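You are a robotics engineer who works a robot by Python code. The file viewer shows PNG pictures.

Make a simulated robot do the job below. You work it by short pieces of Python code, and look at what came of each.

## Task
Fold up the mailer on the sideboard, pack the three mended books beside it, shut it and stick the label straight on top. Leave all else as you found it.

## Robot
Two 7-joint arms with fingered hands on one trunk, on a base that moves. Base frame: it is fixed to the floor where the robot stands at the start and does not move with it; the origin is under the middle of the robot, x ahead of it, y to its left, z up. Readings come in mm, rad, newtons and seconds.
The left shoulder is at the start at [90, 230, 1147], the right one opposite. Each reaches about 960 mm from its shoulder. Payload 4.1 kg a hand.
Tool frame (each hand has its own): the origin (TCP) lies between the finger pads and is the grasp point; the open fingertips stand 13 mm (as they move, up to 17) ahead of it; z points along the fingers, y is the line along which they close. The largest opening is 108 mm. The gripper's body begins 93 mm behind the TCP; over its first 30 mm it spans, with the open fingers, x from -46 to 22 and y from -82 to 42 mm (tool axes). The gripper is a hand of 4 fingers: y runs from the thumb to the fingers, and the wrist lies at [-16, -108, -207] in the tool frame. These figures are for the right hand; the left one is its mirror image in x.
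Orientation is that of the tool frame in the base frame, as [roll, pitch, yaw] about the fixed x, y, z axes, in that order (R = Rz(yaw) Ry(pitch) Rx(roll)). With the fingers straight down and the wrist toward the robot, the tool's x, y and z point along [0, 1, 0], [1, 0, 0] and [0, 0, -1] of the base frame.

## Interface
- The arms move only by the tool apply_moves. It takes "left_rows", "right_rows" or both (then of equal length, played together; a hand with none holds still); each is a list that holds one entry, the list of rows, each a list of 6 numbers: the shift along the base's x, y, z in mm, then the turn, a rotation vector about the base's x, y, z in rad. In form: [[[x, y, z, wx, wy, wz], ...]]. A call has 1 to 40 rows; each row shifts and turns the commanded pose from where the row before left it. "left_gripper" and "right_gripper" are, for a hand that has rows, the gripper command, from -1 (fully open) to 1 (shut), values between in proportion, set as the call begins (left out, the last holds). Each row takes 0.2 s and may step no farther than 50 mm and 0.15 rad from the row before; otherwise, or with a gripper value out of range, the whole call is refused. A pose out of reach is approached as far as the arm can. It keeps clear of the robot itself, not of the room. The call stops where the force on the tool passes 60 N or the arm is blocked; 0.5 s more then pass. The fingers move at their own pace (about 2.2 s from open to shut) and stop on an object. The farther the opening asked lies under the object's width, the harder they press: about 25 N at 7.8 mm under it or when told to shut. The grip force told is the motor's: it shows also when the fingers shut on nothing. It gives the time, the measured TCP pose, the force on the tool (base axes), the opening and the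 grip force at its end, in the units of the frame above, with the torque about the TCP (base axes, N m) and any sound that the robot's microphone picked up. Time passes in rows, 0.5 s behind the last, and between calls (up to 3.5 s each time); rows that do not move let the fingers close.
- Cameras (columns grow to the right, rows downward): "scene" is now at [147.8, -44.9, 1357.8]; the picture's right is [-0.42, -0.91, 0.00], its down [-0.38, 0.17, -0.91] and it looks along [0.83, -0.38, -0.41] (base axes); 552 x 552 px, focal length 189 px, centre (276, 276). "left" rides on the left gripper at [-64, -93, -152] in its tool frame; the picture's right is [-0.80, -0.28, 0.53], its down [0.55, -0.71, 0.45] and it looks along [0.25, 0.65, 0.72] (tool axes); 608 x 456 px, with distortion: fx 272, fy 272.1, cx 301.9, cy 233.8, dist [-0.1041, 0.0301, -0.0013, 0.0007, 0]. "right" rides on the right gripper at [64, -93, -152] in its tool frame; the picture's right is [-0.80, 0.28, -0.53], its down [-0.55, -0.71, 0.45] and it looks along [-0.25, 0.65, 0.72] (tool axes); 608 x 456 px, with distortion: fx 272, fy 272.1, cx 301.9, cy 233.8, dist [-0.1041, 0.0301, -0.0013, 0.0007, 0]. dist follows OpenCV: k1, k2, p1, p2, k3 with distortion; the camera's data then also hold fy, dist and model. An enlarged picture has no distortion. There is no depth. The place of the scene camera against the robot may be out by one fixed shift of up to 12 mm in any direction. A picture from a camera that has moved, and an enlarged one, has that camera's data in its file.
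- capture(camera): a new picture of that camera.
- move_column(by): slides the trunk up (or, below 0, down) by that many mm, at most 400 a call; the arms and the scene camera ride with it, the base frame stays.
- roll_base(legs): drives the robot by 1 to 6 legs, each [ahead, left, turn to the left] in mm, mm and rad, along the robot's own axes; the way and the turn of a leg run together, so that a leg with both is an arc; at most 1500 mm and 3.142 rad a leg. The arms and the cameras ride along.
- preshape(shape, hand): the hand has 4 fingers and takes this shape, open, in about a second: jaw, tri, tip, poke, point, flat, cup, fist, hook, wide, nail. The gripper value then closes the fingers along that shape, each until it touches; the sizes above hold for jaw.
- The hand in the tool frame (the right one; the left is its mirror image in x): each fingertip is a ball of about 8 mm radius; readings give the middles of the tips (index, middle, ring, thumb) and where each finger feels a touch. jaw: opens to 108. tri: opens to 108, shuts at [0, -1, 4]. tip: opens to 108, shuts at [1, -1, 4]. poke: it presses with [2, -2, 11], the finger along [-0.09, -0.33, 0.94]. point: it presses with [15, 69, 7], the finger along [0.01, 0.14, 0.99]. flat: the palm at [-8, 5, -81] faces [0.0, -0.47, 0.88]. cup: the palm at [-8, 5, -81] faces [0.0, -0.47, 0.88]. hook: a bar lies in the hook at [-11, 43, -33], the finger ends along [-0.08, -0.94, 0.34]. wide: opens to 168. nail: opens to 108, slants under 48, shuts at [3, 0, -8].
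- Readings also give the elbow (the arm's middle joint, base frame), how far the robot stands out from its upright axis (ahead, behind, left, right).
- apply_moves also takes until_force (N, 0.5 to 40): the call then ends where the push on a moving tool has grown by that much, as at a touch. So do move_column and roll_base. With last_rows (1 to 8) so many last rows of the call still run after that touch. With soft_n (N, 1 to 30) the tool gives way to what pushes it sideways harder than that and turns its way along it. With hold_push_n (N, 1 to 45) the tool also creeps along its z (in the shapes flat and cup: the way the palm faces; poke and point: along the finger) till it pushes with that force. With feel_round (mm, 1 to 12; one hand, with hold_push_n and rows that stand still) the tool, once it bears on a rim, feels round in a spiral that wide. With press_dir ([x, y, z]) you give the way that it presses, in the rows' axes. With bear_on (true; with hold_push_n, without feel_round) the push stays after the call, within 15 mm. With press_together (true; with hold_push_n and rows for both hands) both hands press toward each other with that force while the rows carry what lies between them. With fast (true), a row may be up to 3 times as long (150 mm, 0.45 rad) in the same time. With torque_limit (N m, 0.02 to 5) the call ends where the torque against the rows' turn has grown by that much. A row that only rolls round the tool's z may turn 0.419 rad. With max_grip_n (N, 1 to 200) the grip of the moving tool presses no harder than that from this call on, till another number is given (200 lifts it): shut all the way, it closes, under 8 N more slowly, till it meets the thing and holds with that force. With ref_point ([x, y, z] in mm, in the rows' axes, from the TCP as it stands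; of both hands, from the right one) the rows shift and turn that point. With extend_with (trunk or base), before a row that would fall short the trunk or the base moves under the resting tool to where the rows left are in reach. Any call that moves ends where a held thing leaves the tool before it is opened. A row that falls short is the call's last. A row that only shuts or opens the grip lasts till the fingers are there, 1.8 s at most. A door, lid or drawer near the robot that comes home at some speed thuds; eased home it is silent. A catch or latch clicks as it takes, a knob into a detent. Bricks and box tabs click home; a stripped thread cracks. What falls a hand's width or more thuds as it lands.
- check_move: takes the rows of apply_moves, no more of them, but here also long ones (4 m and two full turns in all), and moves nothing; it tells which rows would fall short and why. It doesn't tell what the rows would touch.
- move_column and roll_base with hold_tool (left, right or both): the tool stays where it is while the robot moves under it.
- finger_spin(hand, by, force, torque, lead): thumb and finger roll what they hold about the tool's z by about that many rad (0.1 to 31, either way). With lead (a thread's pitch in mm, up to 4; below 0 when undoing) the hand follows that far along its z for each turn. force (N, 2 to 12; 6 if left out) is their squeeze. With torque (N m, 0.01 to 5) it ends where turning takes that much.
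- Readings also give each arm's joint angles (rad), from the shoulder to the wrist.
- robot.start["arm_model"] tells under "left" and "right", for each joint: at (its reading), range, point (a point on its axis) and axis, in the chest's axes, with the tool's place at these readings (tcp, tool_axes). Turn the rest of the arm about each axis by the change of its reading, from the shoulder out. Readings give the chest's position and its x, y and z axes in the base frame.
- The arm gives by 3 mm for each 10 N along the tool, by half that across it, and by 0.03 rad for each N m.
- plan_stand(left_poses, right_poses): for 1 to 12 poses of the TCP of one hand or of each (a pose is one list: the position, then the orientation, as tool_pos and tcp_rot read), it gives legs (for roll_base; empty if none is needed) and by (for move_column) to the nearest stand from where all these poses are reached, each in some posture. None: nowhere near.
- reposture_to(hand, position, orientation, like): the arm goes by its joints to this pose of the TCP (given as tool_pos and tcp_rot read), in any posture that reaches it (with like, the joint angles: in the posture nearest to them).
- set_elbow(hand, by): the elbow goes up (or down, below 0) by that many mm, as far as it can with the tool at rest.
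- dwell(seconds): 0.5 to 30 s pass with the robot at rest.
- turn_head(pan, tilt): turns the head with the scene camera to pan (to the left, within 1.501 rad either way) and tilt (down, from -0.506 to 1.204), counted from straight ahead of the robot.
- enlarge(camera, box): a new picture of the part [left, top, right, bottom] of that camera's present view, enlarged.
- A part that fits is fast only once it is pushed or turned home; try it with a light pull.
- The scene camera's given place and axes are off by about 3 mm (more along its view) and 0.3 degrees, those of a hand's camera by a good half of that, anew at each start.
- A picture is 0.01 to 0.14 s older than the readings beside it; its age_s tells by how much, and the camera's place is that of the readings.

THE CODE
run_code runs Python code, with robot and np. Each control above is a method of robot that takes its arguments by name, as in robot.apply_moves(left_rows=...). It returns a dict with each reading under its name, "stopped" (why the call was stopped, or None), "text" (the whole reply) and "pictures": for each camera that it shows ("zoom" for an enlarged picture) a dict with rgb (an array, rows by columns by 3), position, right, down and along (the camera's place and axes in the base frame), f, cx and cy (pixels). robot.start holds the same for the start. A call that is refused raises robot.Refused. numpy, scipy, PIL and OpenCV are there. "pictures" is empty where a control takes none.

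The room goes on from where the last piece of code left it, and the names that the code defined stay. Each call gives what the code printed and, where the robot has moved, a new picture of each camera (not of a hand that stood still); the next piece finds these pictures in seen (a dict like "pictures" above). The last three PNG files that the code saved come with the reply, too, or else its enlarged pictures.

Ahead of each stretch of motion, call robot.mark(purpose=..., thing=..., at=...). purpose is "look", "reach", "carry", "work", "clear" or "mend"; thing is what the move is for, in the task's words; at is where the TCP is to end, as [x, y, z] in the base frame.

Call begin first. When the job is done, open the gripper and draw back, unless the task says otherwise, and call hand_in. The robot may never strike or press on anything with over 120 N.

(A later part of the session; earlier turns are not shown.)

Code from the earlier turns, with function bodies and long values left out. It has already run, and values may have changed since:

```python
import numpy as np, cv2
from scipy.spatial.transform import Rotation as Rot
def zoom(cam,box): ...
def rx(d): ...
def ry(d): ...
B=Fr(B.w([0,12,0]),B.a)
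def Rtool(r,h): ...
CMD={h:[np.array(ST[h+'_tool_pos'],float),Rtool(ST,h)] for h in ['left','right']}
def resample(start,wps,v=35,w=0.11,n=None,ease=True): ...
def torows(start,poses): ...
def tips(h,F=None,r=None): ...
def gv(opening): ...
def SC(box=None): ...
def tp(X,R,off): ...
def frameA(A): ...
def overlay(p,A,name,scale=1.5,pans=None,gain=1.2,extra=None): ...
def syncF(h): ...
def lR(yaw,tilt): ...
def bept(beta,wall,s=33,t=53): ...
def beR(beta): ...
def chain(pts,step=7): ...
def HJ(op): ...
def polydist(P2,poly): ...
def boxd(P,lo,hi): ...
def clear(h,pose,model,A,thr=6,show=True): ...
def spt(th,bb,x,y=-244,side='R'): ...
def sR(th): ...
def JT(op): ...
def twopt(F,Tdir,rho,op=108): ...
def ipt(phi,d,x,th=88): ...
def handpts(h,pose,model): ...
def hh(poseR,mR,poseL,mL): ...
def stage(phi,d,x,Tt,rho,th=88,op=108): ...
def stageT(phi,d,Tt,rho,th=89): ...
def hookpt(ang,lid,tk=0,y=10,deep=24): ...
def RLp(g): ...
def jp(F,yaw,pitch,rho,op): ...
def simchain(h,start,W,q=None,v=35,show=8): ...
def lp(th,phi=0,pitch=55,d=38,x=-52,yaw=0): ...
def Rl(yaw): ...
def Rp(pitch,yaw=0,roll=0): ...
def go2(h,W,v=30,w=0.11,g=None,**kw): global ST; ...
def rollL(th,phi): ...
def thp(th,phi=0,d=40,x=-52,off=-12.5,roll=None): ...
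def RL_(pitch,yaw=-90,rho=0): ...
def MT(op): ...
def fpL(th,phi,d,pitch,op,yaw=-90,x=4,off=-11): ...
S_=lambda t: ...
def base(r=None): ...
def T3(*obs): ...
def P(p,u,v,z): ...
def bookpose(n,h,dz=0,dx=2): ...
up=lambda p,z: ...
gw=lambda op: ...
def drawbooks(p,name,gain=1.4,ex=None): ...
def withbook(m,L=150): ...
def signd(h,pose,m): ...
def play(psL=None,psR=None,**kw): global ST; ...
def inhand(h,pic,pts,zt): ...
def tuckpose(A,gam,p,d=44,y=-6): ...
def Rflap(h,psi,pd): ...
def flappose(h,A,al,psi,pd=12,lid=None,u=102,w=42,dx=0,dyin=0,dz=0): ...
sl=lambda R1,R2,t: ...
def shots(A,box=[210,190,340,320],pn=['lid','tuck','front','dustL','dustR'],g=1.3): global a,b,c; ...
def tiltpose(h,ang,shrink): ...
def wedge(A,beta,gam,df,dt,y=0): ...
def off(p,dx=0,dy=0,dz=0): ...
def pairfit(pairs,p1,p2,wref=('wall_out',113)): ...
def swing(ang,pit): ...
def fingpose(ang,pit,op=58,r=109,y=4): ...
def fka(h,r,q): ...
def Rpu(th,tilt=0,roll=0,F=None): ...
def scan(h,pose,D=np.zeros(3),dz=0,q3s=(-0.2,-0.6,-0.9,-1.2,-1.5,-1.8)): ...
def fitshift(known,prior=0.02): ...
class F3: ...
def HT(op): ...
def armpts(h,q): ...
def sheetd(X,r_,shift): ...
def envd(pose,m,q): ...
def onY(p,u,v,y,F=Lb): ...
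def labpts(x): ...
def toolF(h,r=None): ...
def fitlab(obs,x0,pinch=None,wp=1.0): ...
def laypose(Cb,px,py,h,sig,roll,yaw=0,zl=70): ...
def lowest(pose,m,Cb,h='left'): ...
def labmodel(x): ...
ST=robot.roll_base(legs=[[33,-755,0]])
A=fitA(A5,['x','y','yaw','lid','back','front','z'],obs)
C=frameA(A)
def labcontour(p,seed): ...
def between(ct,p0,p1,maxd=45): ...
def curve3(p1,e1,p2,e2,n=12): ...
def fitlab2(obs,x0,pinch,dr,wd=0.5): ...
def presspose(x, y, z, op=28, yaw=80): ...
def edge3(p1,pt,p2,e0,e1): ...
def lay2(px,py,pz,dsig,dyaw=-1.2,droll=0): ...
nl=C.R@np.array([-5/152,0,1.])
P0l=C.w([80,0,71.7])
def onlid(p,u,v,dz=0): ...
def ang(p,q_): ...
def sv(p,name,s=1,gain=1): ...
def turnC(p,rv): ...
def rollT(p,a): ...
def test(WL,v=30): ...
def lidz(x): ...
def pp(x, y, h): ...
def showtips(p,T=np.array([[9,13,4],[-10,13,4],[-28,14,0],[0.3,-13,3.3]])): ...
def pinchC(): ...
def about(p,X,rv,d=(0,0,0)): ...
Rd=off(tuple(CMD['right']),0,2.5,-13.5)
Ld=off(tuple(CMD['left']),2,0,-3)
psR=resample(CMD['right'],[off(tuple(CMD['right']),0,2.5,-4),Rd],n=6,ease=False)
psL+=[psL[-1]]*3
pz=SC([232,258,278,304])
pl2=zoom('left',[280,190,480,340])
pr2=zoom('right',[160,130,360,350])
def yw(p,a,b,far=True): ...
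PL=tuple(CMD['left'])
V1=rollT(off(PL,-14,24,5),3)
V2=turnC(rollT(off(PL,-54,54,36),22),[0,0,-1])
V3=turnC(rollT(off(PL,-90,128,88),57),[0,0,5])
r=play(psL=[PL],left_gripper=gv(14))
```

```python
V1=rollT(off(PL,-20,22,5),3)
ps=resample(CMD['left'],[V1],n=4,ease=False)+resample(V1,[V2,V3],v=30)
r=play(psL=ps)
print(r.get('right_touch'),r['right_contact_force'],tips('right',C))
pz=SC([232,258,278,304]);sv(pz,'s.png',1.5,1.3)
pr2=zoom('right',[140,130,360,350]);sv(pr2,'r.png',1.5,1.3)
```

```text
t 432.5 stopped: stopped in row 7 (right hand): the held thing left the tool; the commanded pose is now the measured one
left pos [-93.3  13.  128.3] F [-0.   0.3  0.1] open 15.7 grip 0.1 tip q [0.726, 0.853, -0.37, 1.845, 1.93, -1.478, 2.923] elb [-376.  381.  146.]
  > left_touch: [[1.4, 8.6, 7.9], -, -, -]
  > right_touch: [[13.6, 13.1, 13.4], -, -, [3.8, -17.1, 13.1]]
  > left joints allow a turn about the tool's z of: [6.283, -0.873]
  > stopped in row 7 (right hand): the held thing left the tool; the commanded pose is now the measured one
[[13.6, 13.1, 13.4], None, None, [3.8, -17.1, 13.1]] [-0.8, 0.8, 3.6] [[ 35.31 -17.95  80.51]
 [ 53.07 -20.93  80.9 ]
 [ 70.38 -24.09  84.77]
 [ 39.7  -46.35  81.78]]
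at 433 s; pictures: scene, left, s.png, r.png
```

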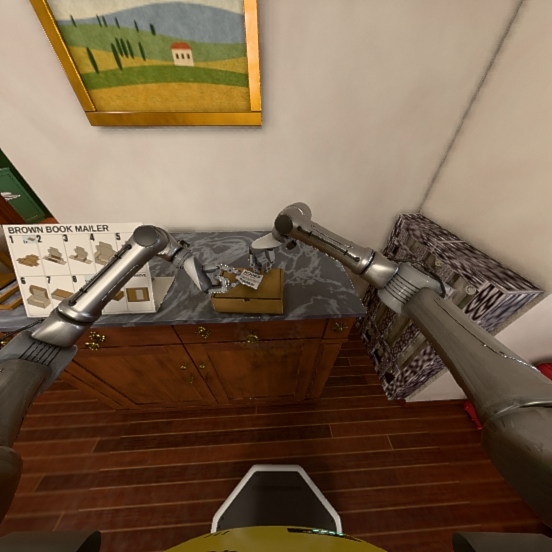

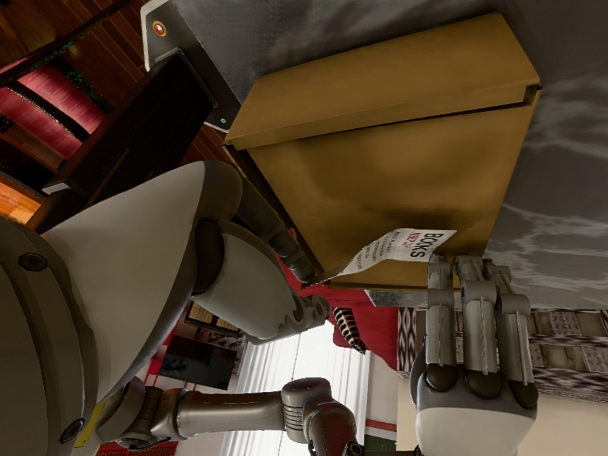

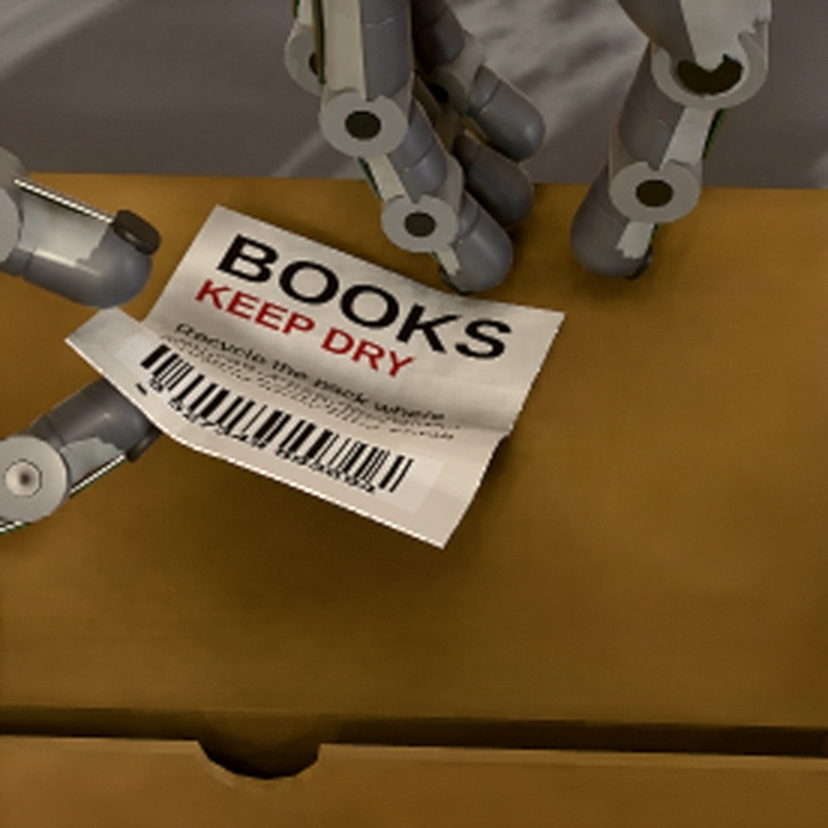

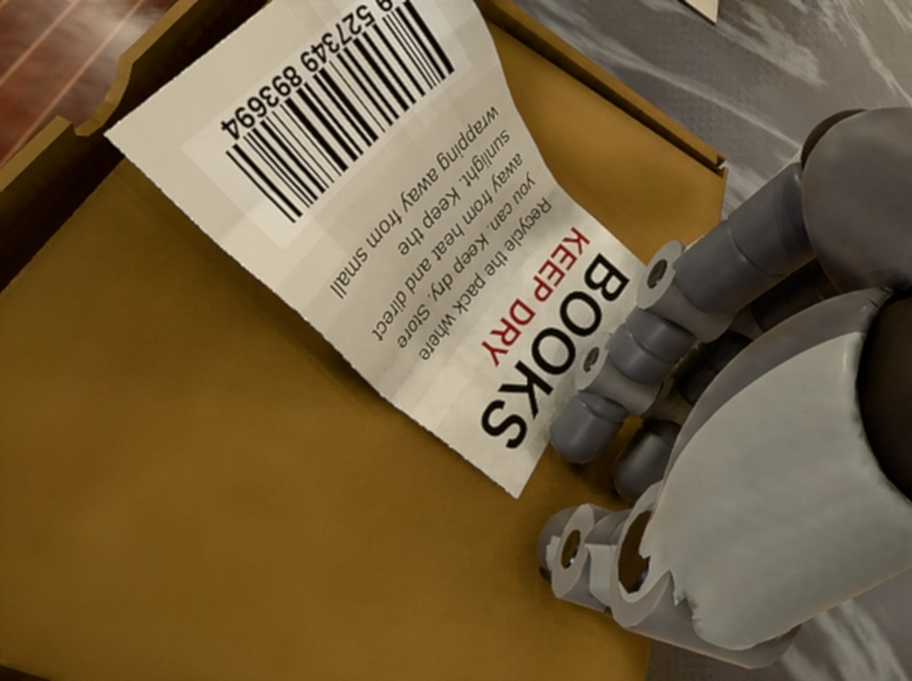

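```python
print(ST['text'])
print(tips('left',C)); t=np.array(ST['left_touch'][0]);print('touch',C.l(Rtool(ST,'left')@t+ST['left_tool_pos']))
pz=SC([228,258,274,304]);sv(pz,'s.png',1.5,1.3)
pl2=zoom('left',[270,190,470,340]);sv(pl2,'l.png',1.5,1.3)
pr2=zoom('right',[140,80,380,330]);sv(pr2,'r.png',1.5,1.3)
```

```text
t: 432.5
left_tool_pos: [620.3, -245.2, 1142.3]
left_tcp_rot: [-1.668, -0.496, -2.624]
left_contact_force: [-0.1, 0.3, 0.1]
left_wrist_torque: [0.02, 0.0, 0.02]
left_opening: 15.7
left_grasp_force: 0.1
left_shape: tip
left_fingertips: [[-0.6, 12.5, 4.0], [9.0, -4.7, -51.0], [26.4, -7.8, -60.6], [-0.3, -15.5, 3.7]]
left_touch: [[1.4, 8.6, 7.9], -, -, -]
left_joint angles: [0.726, 0.853, -0.37, 1.845, 1.93, -1.478, 2.923]
left_elbow: [235.9, 15.8, 1160.1]
right_tool_pos: [728.2, -285.8, 1098.3]
right_tcp_rot: [3.127, 0.033, -2.978]
right_contact_force: [-0.8, 0.8, 3.6]
right_wrist_torque: [0.0, 0.04, 0.03]
right_opening: 10.6
right_grasp_force: 0.1
right_shape: jaw
right_fingertips: [[8.6, 13.2, 3.7], [-9.4, 12.7, 3.9], [-27.1, 12.0, 0.6], [0.3, -14.3, 2.3]]
right_touch: [[13.6, 13.1, 13.4], -, -, [3.8, -17.1, 13.1]]
right_joint angles: [1.223, 0.452, -0.862, 1.443, 1.422, -1.227, -0.358]
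right_elbow: [601.0, -698.2, 1234.5]
left joints allow a turn about the tool's z of: [6.283, -0.873]
trunk travel left (down, up): [-823.0, 117.0]
robot x, y, heading: [75.9, -548.2, 0.311]
stands out: [753.0, 289.0, 575.0, 379.0]
chest position: [81.7, -547.4, 1316.0]
chest axes: [[0.9529, 0.3031, -0.0051], [-0.3031, 0.953, -0.0008], [0.0046, 0.0024, 1.0]]
head pan, tilt: [0.0, 0.7]
stopped in row 7 (right hand): the held thing left the tool; the commanded pose is now the measured one
[[-53.92  34.7  116.73]
 [-63.08  87.03 141.05]
 [-78.15  93.2  152.86]
 [-40.69  35.13 141.41]]
touch [-53.1   30.52 120.76]
at 433 s; pictures: s.png, l.png, r.png
```

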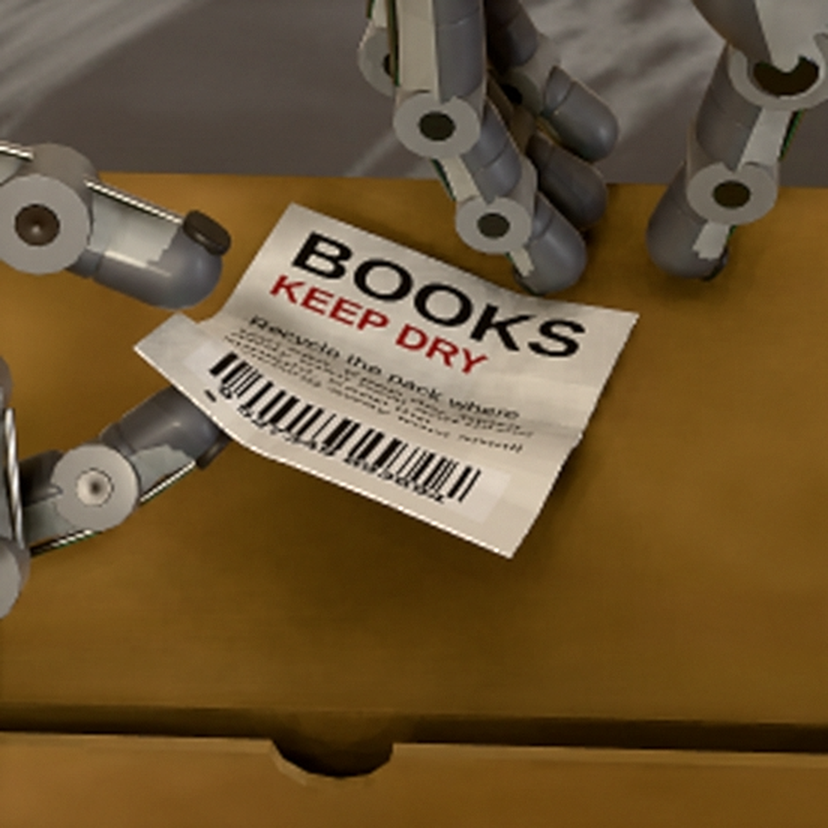

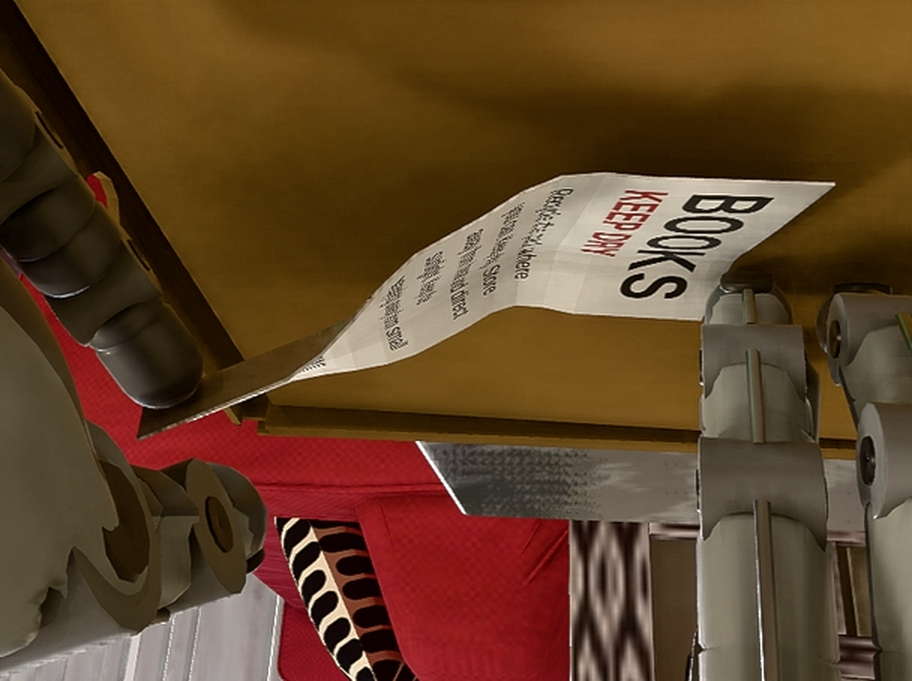

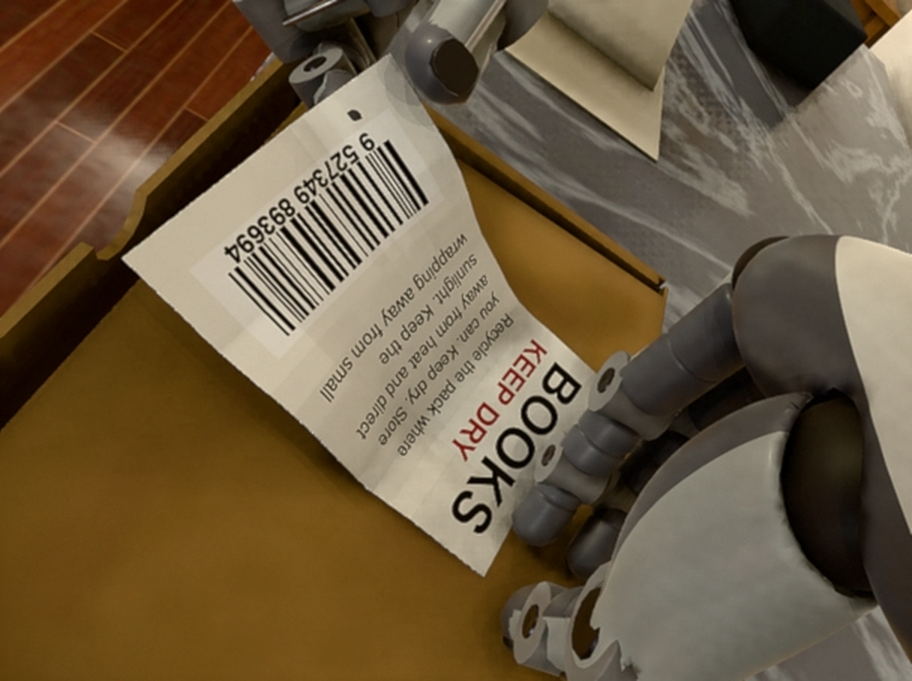

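```python
ps_=SC([200,240,295,335]);overlay(ps_,A,'s.png');sv(ps_,'s1.png',1.5,1.4)
yw(pz,(10,172),(820,188));yw(pz,(10,705),(820,722))
for n,obs in dict(farleft=[(pz,293,204),(pl2,835,184)],farright=[(pz,639,313),(pr2,484,577)],nearleft=[(pz,135,348),(pl2,138,438),(pr2,390,52)],nearright=[(pz,512,558),(pr2,122,257)],dot=[(pz,211,396),(pr2,354,115)],foldR=[(pz,582,437),(pr2,365,490),(pl2,518,306)]).items():
    X,e=T3(*obs);print(n,C.l(X).round(1),e)
print(P0l,nl)
```

```text
[72.3 99.8 71.4] [ 68.3 -74.5  71.3] -1.3
[-79.2  70.6  66.5] [-82.2 -76.9  66.4] -1.2
farleft [45.5 33.8 84.6] [0.3, 0.3]
farright [ 27.6 -38.   70.4] [0.0, 0.0]
nearleft [-54.9  43.1 131.7] [0.2, 0.7, 0.8]
nearright [-76.8 -22.9 102.1] [0.0, 0.0]
dot [-55.5  30.9 120.8] [0.0, 0.0]
foldR [ -9.  -29.3  70.1] [0.8, 1.3, 1.9]
[ 755.   -243.67 1085.7 ] [-0.03 -0.01  1.  ]
at 433 s; pictures: s.png, s1.png
```

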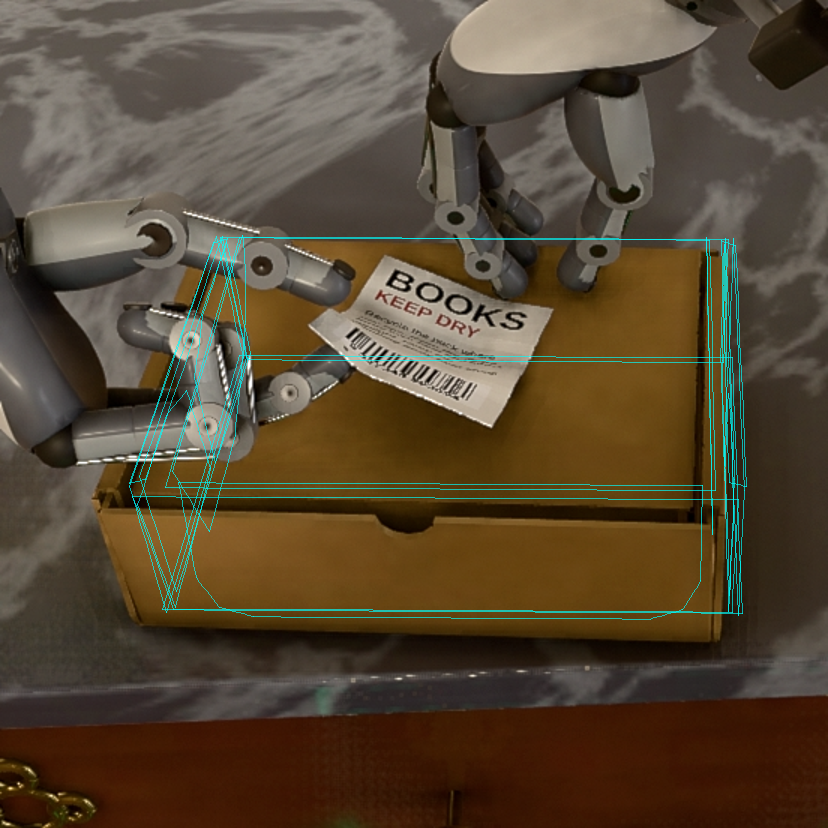

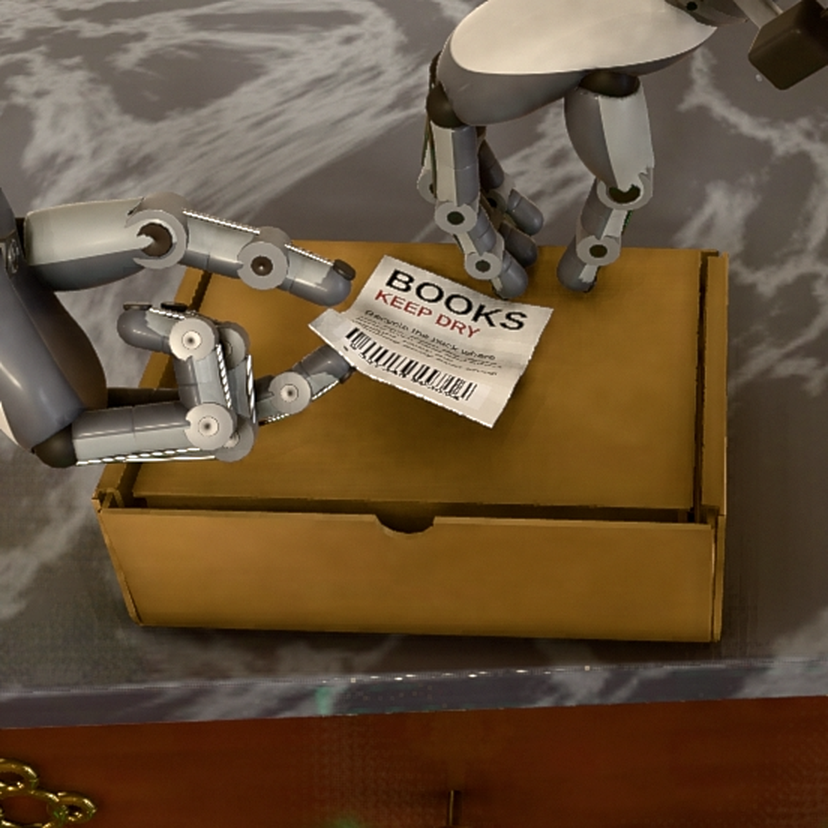

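```python
for n,(u,v) in dict(FL=(92,499),FR=(725,515),n1=(375,515),n2=(433,517),lidFR=(694,508),lidBR=(700,250),lidBL=(212,240),lidFL=(133,496)).items(): print(n,onlid(ps_,u,v).round(1))
Cold=C;Aold=dict(A)
o=B.l(C.w([-6.8,10.5,0]));A=dict(A,x=float(o[0]),y=float(o[1]),yaw=A['yaw']-1.25);C=frameA(A)
nl=C.R@np.array([-(71.7-66.5)/152,0,1]);nl/=np.linalg.norm(nl);P0l=C.w([80,0,71.7])
print('new');
for n,(u,v) in dict(FL=(92,499),FR=(725,515),n1=(375,515),n2=(433,517),lidFR=(694,508),lidBR=(700,250),lidBL=(212,240),lidFL=(133,496)).items(): print(n,onlid(ps_,u,v).round(1))
print('rel to PL',np.degrees(Rot.from_matrix(C.R.T@CMD['left'][1]@PL[1].T@C.R).as_rotvec()))
print(C.R.T@CMD['left'][1]);print(tips('left',C),tips('right',C))
overlay(ps_,A,'s.png')
```

```text
FL [-80.  129.5  66.4]
FR [ -86.2 -108.2   66.2]
n1 [-87.1  22.1  66.2]
n2 [-87.9   0.4  66.2]
lidFR [-82.8 -96.7  66.3]
lidBR [  67.  -100.5   71.3]
lidBL [ 72.3 116.2  71.4]
lidFL [-78.4 114.4  66.5]
new
FL [-75.7 117.4  66.4]
FR [ -76.9 -120.4   66.3]
n1 [-80.6   9.8  66.2]
n2 [-80.9 -11.9  66.2]
lidFR [ -73.8 -108.8   66.4]
lidBR [  75.9 -109.3   71.6]
lidBL [ 76.6 107.3  71.6]
lidFL [-73.8 102.4  66.4]
rel to PL [ 1.47 -7.54 -0.83]
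[[-0.85 -0.48  0.19]
 [-0.21 -0.02 -0.98]
 [ 0.48 -0.88 -0.09]]
[[-47.64  23.17 116.73]
 [-57.94  75.28 141.05]
 [-73.13  81.12 152.86]
 [-34.42  23.88 141.41]] [[ 42.72 -27.53  80.51]
 [ 60.54 -30.11  80.9 ]
 [ 77.91 -32.9   84.77]
 [ 47.73 -55.82  81.78]]
at 433 s; pictures: s.png
```

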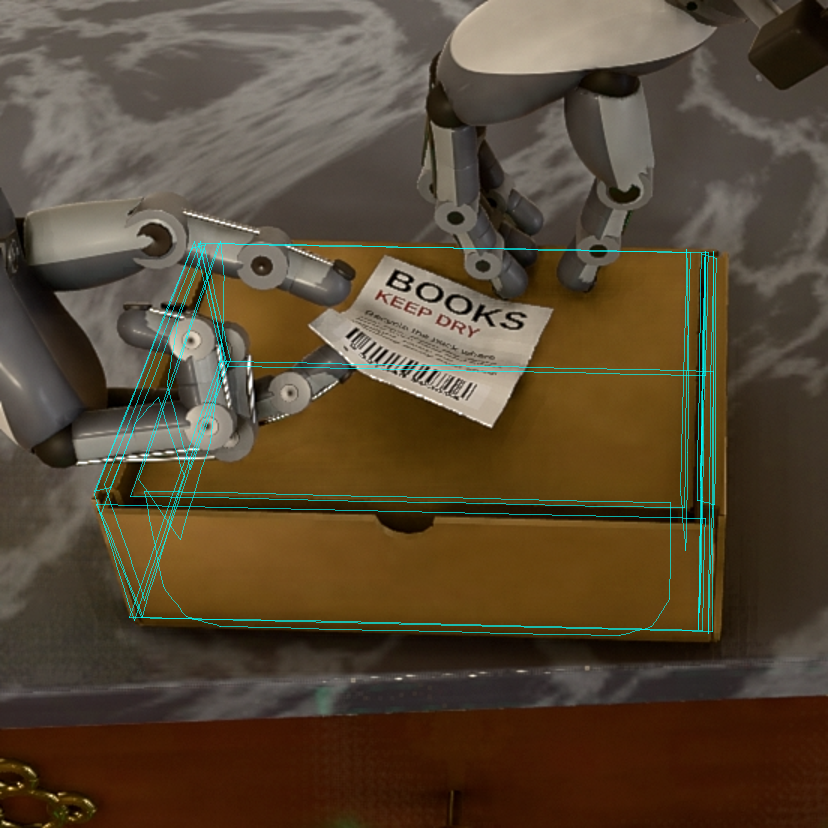

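```python
o=B.l(C.w([0,-1.2,0]));A=dict(A,x=float(o[0]),y=float(o[1]));C=frameA(A);P0l=C.w([80,0,71.7])
Rpad=C.R@rx(-6)@ry(-2)@C.R.T@Rp(0,84)
def padpose(x,y,h,R=None):  # (x,y): midway between index and middle pads, fully open jaw; h: pad underside over the lid
    return tp(C.w([x,y,lidz(x)+8+h]),Rpad if R is None else R,[-0.5,61.5,4])
TJ=np.array([[9,61,4],[-10,62,4],[-28,62,0],[-7,-61,2.]])
Rh=padpose(41,6,28);print(showtips(padpose(41,6,0),TJ))
Ln=tuple(CMD['left']);pinT=np.array([-1.3,-2.9,3.8])
pc=C.l(Ln[0]+Ln[1]@pinT);print(pc)
Lt=about(Ln,pc,[0,0,4],np.array([-25,10,117])-pc)
print(lowest(Lt,HT(0),C),hh(Rh,HJ(108),Lt,HT(0)),hh(padpose(41,6,0),HJ(108),Lt,HT(16)))
test([Lt],v=8)
psR=resample(CMD['right'],[up(tuple(CMD['right']),22),Rh],n=10)
psL=[Ln]*4+resample(Ln,[Lt],n=6)
print(robot.check_move(left_rows=[torows(CMD['left'],psL)],right_rows=[torows(CMD['right'],psR)])['text'])
```

```text
[[  31.5    6.5   -0.1]
 [  50.5    5.5    0.1]
 [  68.2    4.2    4.2]
 [  34.6 -115.7   14.8]]
[-39.64  24.97 129.9 ]
{'index': 6, 'middle': 11, 'ring': 25, 'thumb': 41, 'palm': 20, 'side': 41, 'cam': 119, 'camb': 106} 35.0 28.0
[-41.  26. 127.] [ 0.73  0.84 -0.38  1.83  1.92 -1.47  2.92] 0.0 sign 65 61 box 17 hh 59.0 wr [-44. 227. 247.] elb [-332.  382.  143.]
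[-37.  23. 123.] [ 0.73  0.84 -0.39  1.84  1.9  -1.45  2.94] 0.0 sign 67 62 box 14 hh 54.0 wr [-43. 224. 244.] elb [-332.  380.  140.]
[-34.  19. 120.] [ 0.73  0.83 -0.39  1.84  1.88 -1.44  2.95] 0.0 sign 69 64 box 11 hh 50.0 wr [-43. 220. 240.] elb [-331.  377.  138.]
[-30.  15. 117.] [ 0.73  0.82 -0.4   1.84  1.86 -1.42  2.96] 0.0 sign 71 66 box 7 hh 46.0 wr [-43. 216. 237.] elb [-330.  375.  135.]
[-28.  13. 115.] [ 0.73  0.82 -0.41  1.84  1.85 -1.41  2.97] 0.0 sign 72 67 box 6 hh 44.0 wr [-43. 214. 236.] elb [-330.  374.  134.]
every row is in reach
left fingertips at the last pose, as now bent (base frame): [[632.0, -262.0, 1117.0], [605.0, -216.0, 1142.0], [589.0, -217.0, 1155.0], [644.0, -256.0, 1143.0]]
right fingertips at the last pose, as now bent (base frame): [[706.0, -292.0, 1129.0], [725.0, -290.0, 1129.0], [741.0, -285.0, 1134.0], [719.0, -317.0, 1132.0]]
at 433 s; pictures: scene
```

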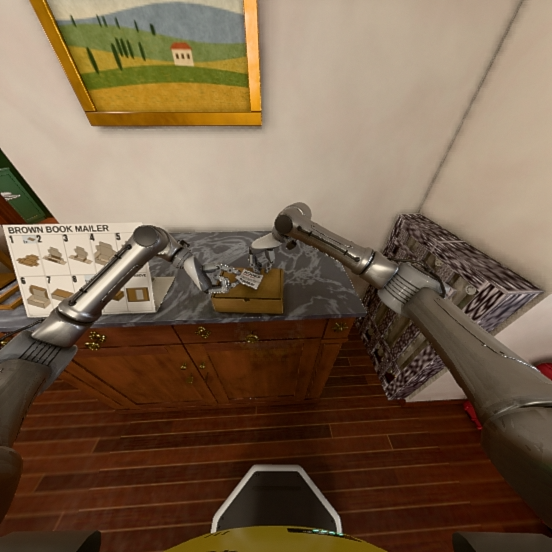

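```python
robot.mark(purpose='mend',thing='label',at=[float(v) for v in Lt[0]])
r=play(psL,psR,left_gripper=1,right_gripper=-1,max_grip_n=3)
print(r.get('left_touch'),r['left_opening'],r['left_grasp_force'],pinchC(),tips('right',C))
pz=SC([228,258,274,304]);sv(pz,'s.png',1.5,1.3)
pl2=zoom('left',[280,190,480,340]);sv(pl2,'l.png',1.5,1.3)
pr2=zoom('right',[160,100,360,300]);sv(pr2,'r.png',1.5,1.3)
```

```text
t 435.5 stopped: None
left pos [-81.2  -1.6 113.9] F [ 0.3 -0.2 -0.9] open 6.8 grip 2.8 tip q [0.721, 0.824, -0.403, 1.852, 1.854, -1.41, 2.979] elb [-372.  368.  136.]
right pos [-19.6 -71.2 119.9] F [-0.1 -0.1  0.3] open 105.1 grip 0.1 jaw q [1.295, 0.483, -0.876, 1.503, 1.436, -1.347, -0.281] elb [-252. -412.  250.]
  > left_touch: [[0.2, 4.8, 4.6], -, -, [-3.4, 2.5, -0.4]]
  > left joints allow a turn about the tool's z of: [6.283, -0.873]
  > right joints allow a turn about the tool's z of: [3.316, -1.047]
[[0.2, 4.8, 4.6], None, None, [-3.4, 2.5, -0.4]] 6.8 2.8 [-30.9   12.2  109.91] [[  31.41    5.7   108.32]
 [  50.29    5.43  110.61]
 [  68.32    6.93  113.51]
 [  33.68 -113.9   124.58]]
at 435 s; pictures: scene, right, left, s.png, l.png, r.png
```

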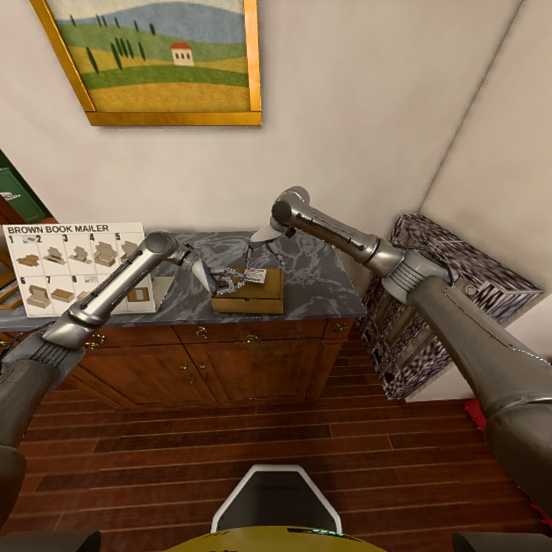

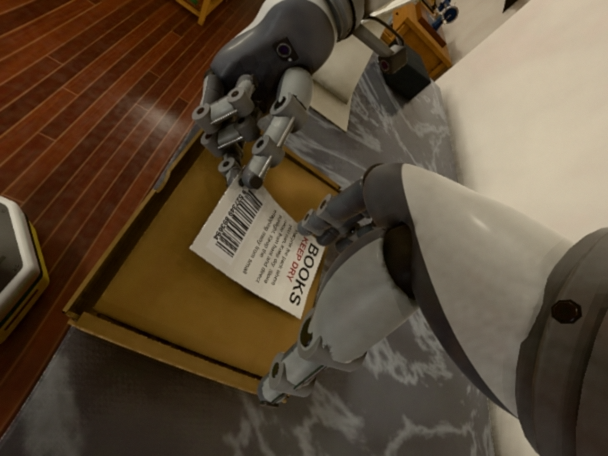

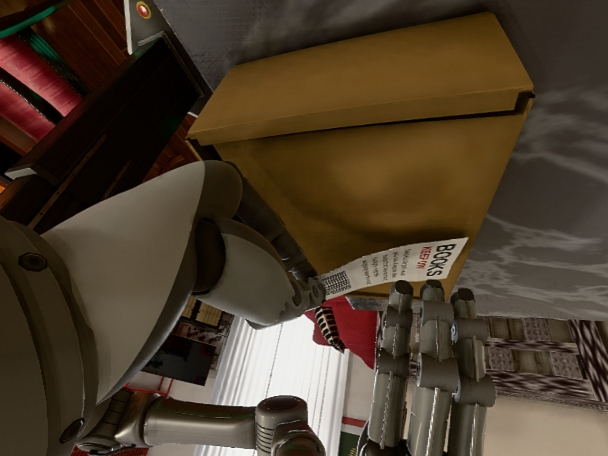

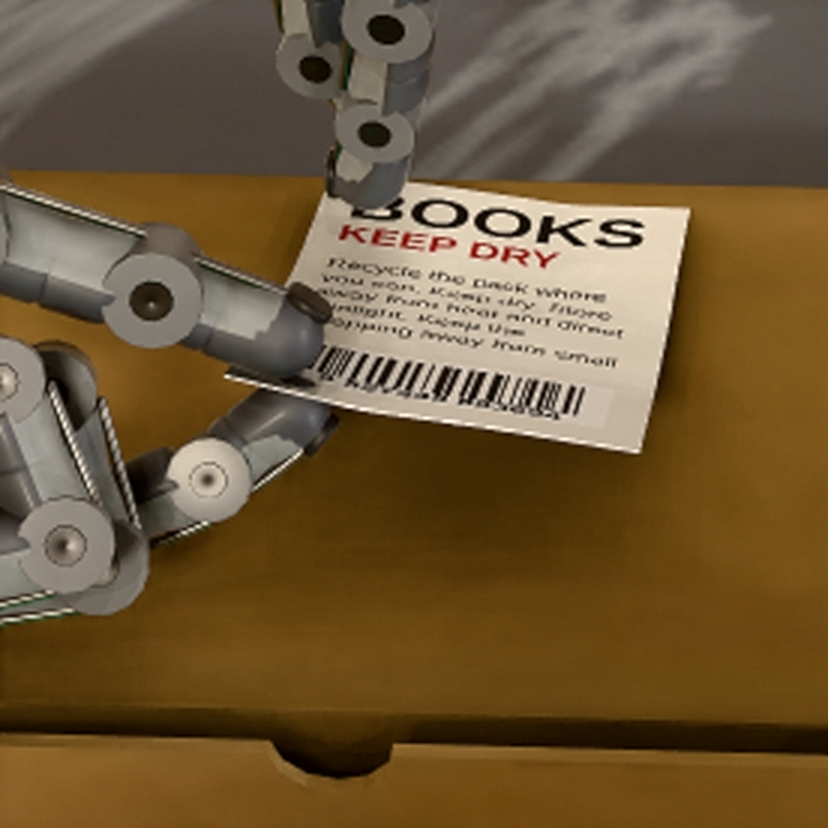

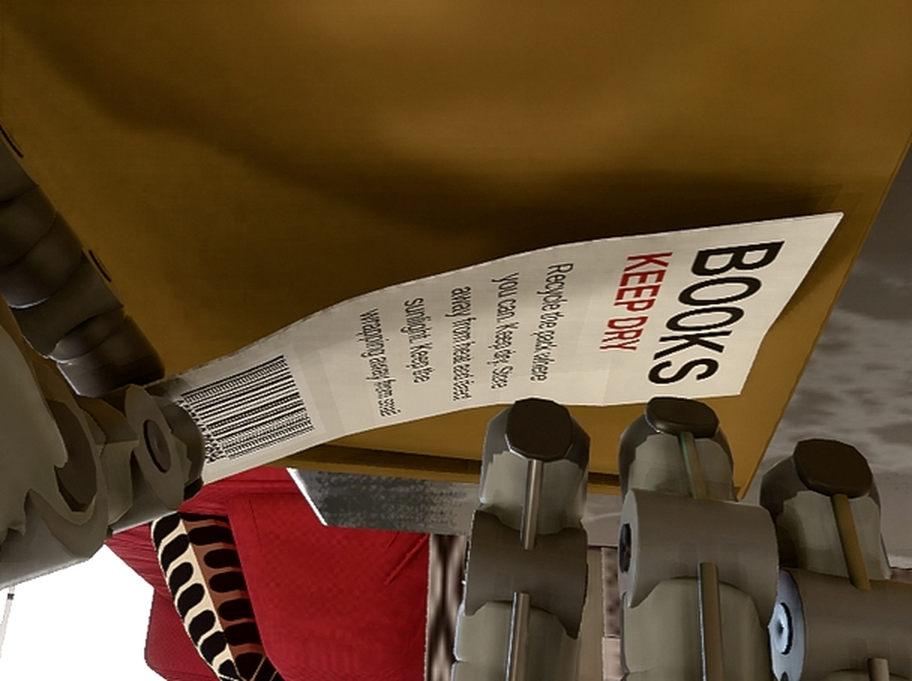

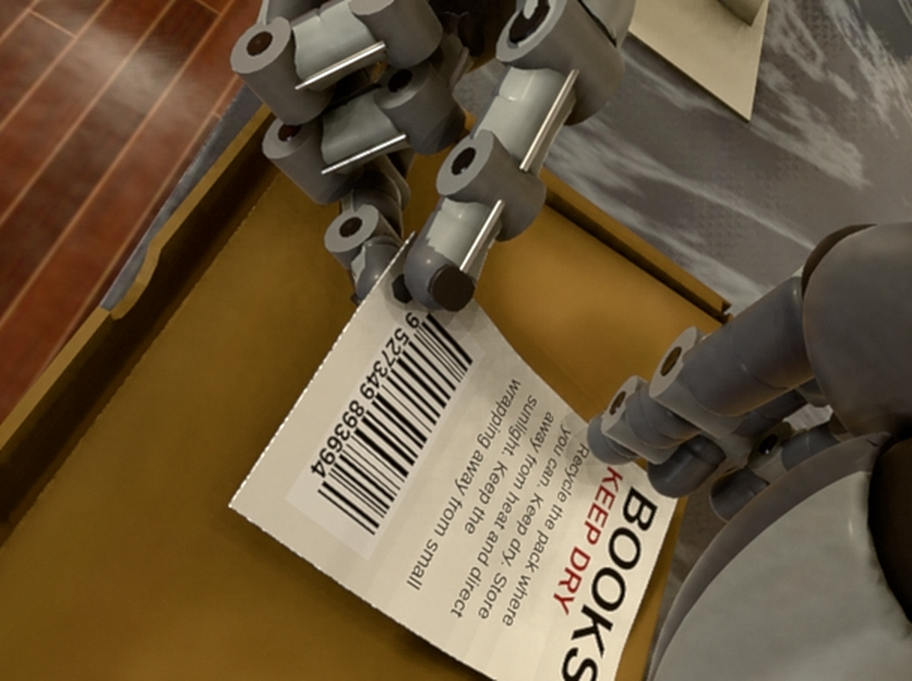

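```python
print(ST['left_fingertips'],tips('left',C))
pr3=zoom('right',[170,150,370,350]);sv(pr3,'r.png',1.5,1.3)
pl3=zoom('left',[280,250,350,320]);sv(pl3,'l.png',1.5,1.8)
pr4=zoom('right',[215,150,285,215]);sv(pr4,'s1.png',1.5,1.5)
for n,obs in dict(farleft=[(pl2,843,213),(pz,338,172)],farright=[(pz,690,208),(pl2,740,395)],nearleft=[(pz,225,374),(pr2,413,232)],nearright=[(pz,640,453),(pr2,229,506)]).items():
    X,e=T3(*obs);print(n,C.l(X).round(1),e)
```

```text
[[-0.5, 11.1, 2.7], [8.7, -3.0, -57.1], [27.4, -6.7, -64.5], [-1.1, -3.3, 1.8]] [[-34.54  11.33 103.73]
 [-50.8   67.08 125.81]
 [-66.53  69.35 138.68]
 [-27.27  13.07 116.09]]
farleft [72.  20.3 76.4] [0.6, 0.6]
farright [ 69.2 -54.7  70.9] [0.4, 0.4]
nearleft [-35.9  20.6 113.9] [0.7, 0.7]
nearright [-40.6 -54.6 101.1] [0.6, 0.6]
at 435 s; pictures: r.png, l.png, s1.png
```

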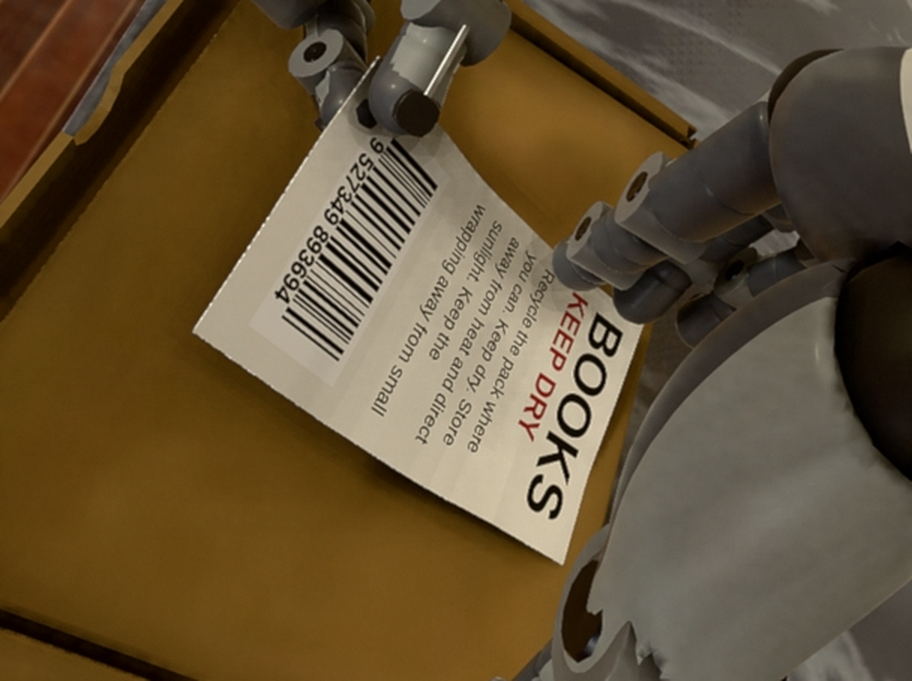

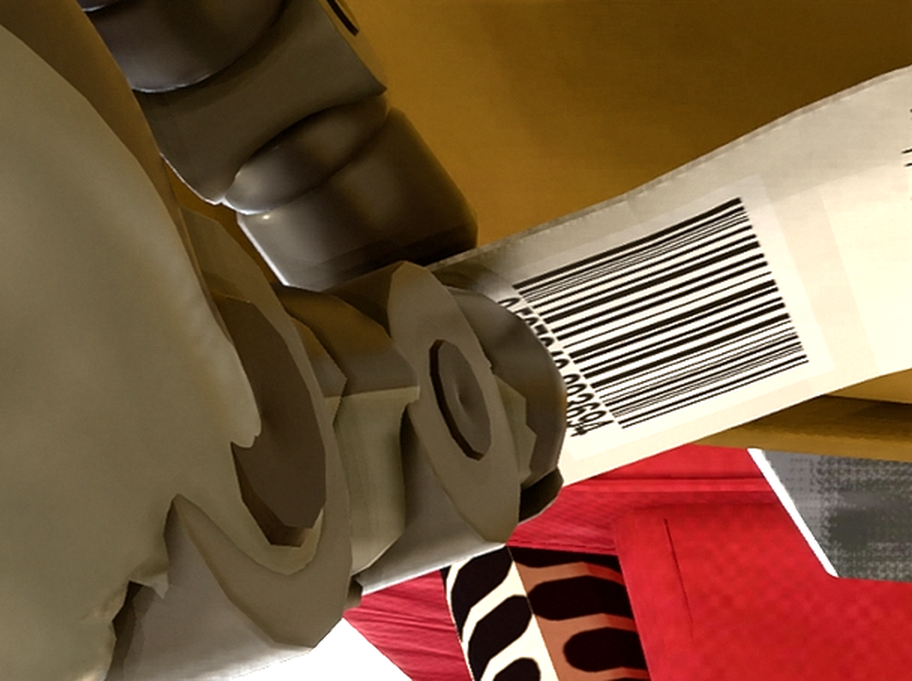

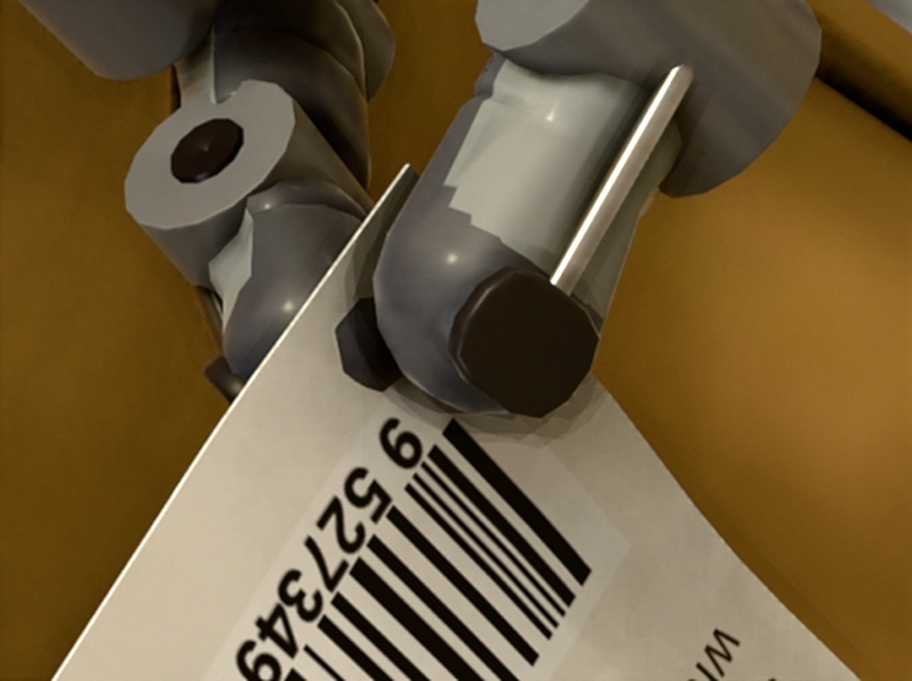

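```python
Rpad=C.R@rx(-5)@ry(1)@C.R.T@Rp(0,84)
Rd=padpose(40,8.5,2.0);Ld=off(tuple(CMD['left']),-2,-1,0)
robot.mark(purpose='work',thing='label',at=[float(v) for v in padpose(40,8.5,0)[0]])
psR=resample(CMD['right'],[padpose(40,8.5,16),Rd],n=5)
psL=resample(CMD['left'],[Ld],n=5,ease=False)
r=play(psL,psR)
print(r.get('right_touch'),r['right_contact_force'],tips('left',C),tips('right',C))
pz=SC([228,258,274,304]);sv(pz,'s.png',1.5,1.3)
pl2=zoom('left',[280,190,480,340]);sv(pl2,'l.png',1.5,1.3)
pr2=zoom('right',[160,120,360,320]);sv(pr2,'r.png',1.5,1.3)
```

```text
t 436.7 stopped: None
left pos [-83.   -2.7 114.9] F [ 0.1  0.6 -0.3] open 5.7 grip 2.8 tip q [0.719, 0.826, -0.403, 1.862, 1.854, -1.407, 2.986] elb [-372.  370.  134.]
right pos [-20.3 -69.3  92.8] F [ 0.3 -0.3 -0.3] open 105.1 grip 0.1 jaw q [1.264, 0.457, -0.876, 1.45, 1.459, -1.333, -0.312] elb [-251. -410.  236.]
  > left_touch: [[-0.9, 4.8, 3.6], -, -, [-2.2, 3.6, 2.2]]
  > left joints allow a turn about the tool's z of: [6.283, -0.873]
  > right joints allow a turn about the tool's z of: [3.142, -0.873]
None [0.4, -0.2, -0.3] [[-35.39   8.6  103.66]
 [-52.5   65.9  126.81]
 [-68.22  68.17 139.68]
 [-28.96  11.89 117.09]] [[  30.25    7.81   82.44]
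 [  49.24    7.42   83.64]
 [  67.41    8.78   85.52]
 [  32.82 -112.07   96.41]]
at 437 s; pictures: scene, right, s.png, l.png, r.png
```

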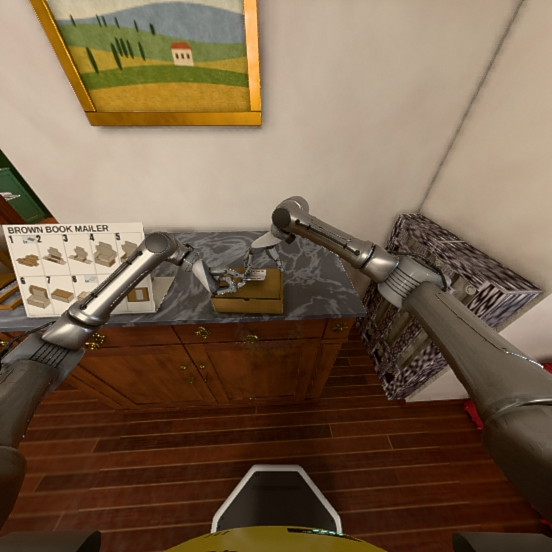

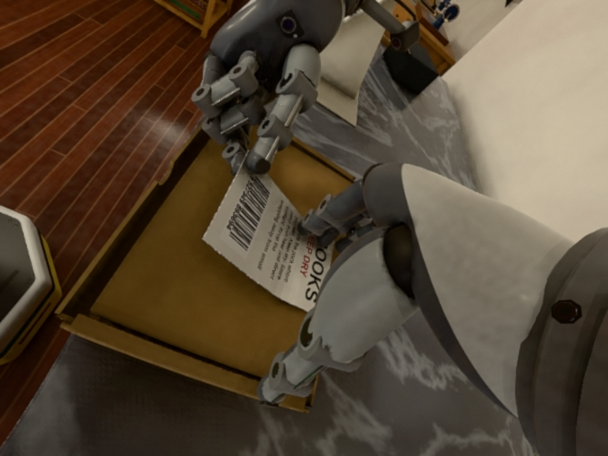

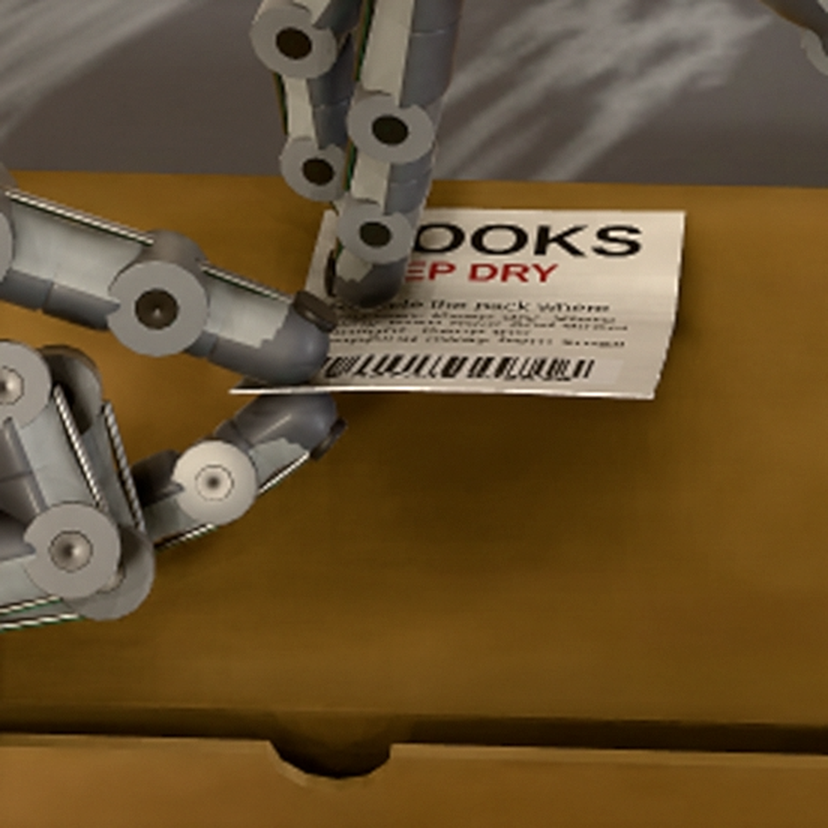

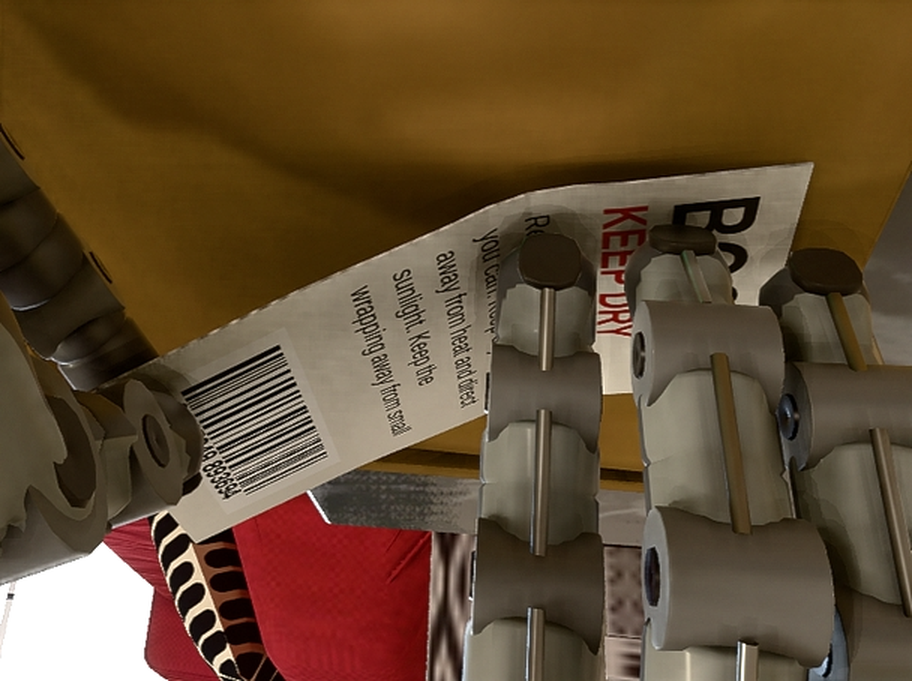

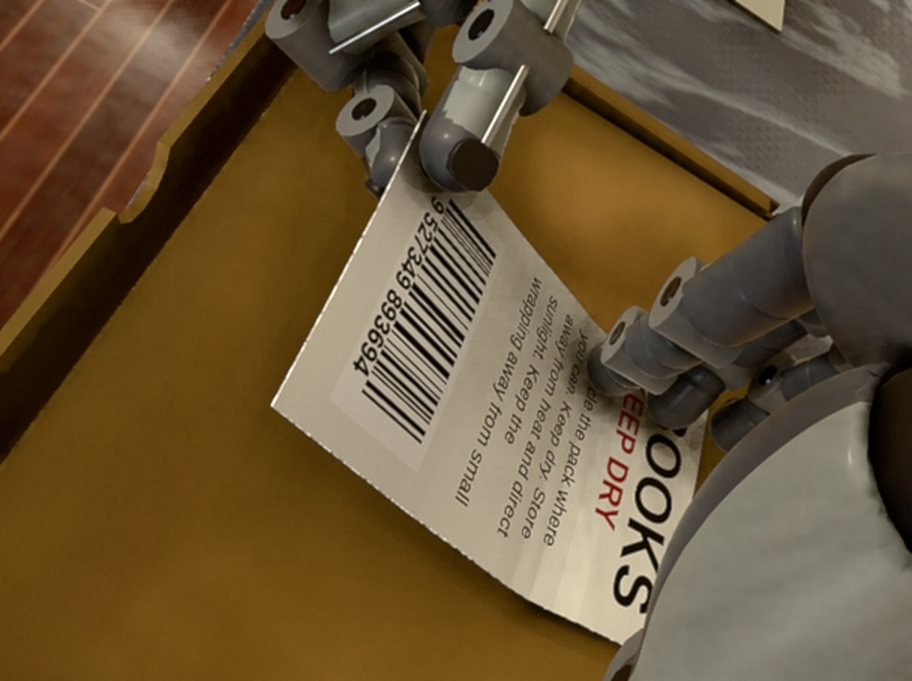

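```python
yw(pz,(325,209),(685,212));yw(pz,(10,172),(820,188))
for n,obs in dict(farleft=[(pl2,812,163),(pz,325,209)],nearleft=[(pz,229,391),(pr2,425,110)],nearright=[(pz,655,399),(pr2,271,404),(pl2,196,545)],foldL=[(pl2,528,190),(pr2,603,332)],foldR=[(pz,671,314),(pr2,527,600)]).items():
    X,e=T3(*obs);print(n,C.l(X).round(1),e)
```

```text
[66.8 22.4 71.2] [ 68.  -54.   71.3] 0.9
[77.1 91.9 71.6] [ 76.7 -82.3  71.6] -0.1
farleft [66.8 22.7 70.6] [0.5, 0.5]
nearleft [-38.8  19.5 112.5] [0.5, 0.5]
nearright [-36.7 -57.1 110.9] [0.3, 0.6, 0.5]
foldL [28.5 21.9 74.1] [0.0, 0.0]
foldR [ 31.  -54.5  73.6] [0.9, 0.9]
at 437 s; pictures: none, as the robot has not moved
```

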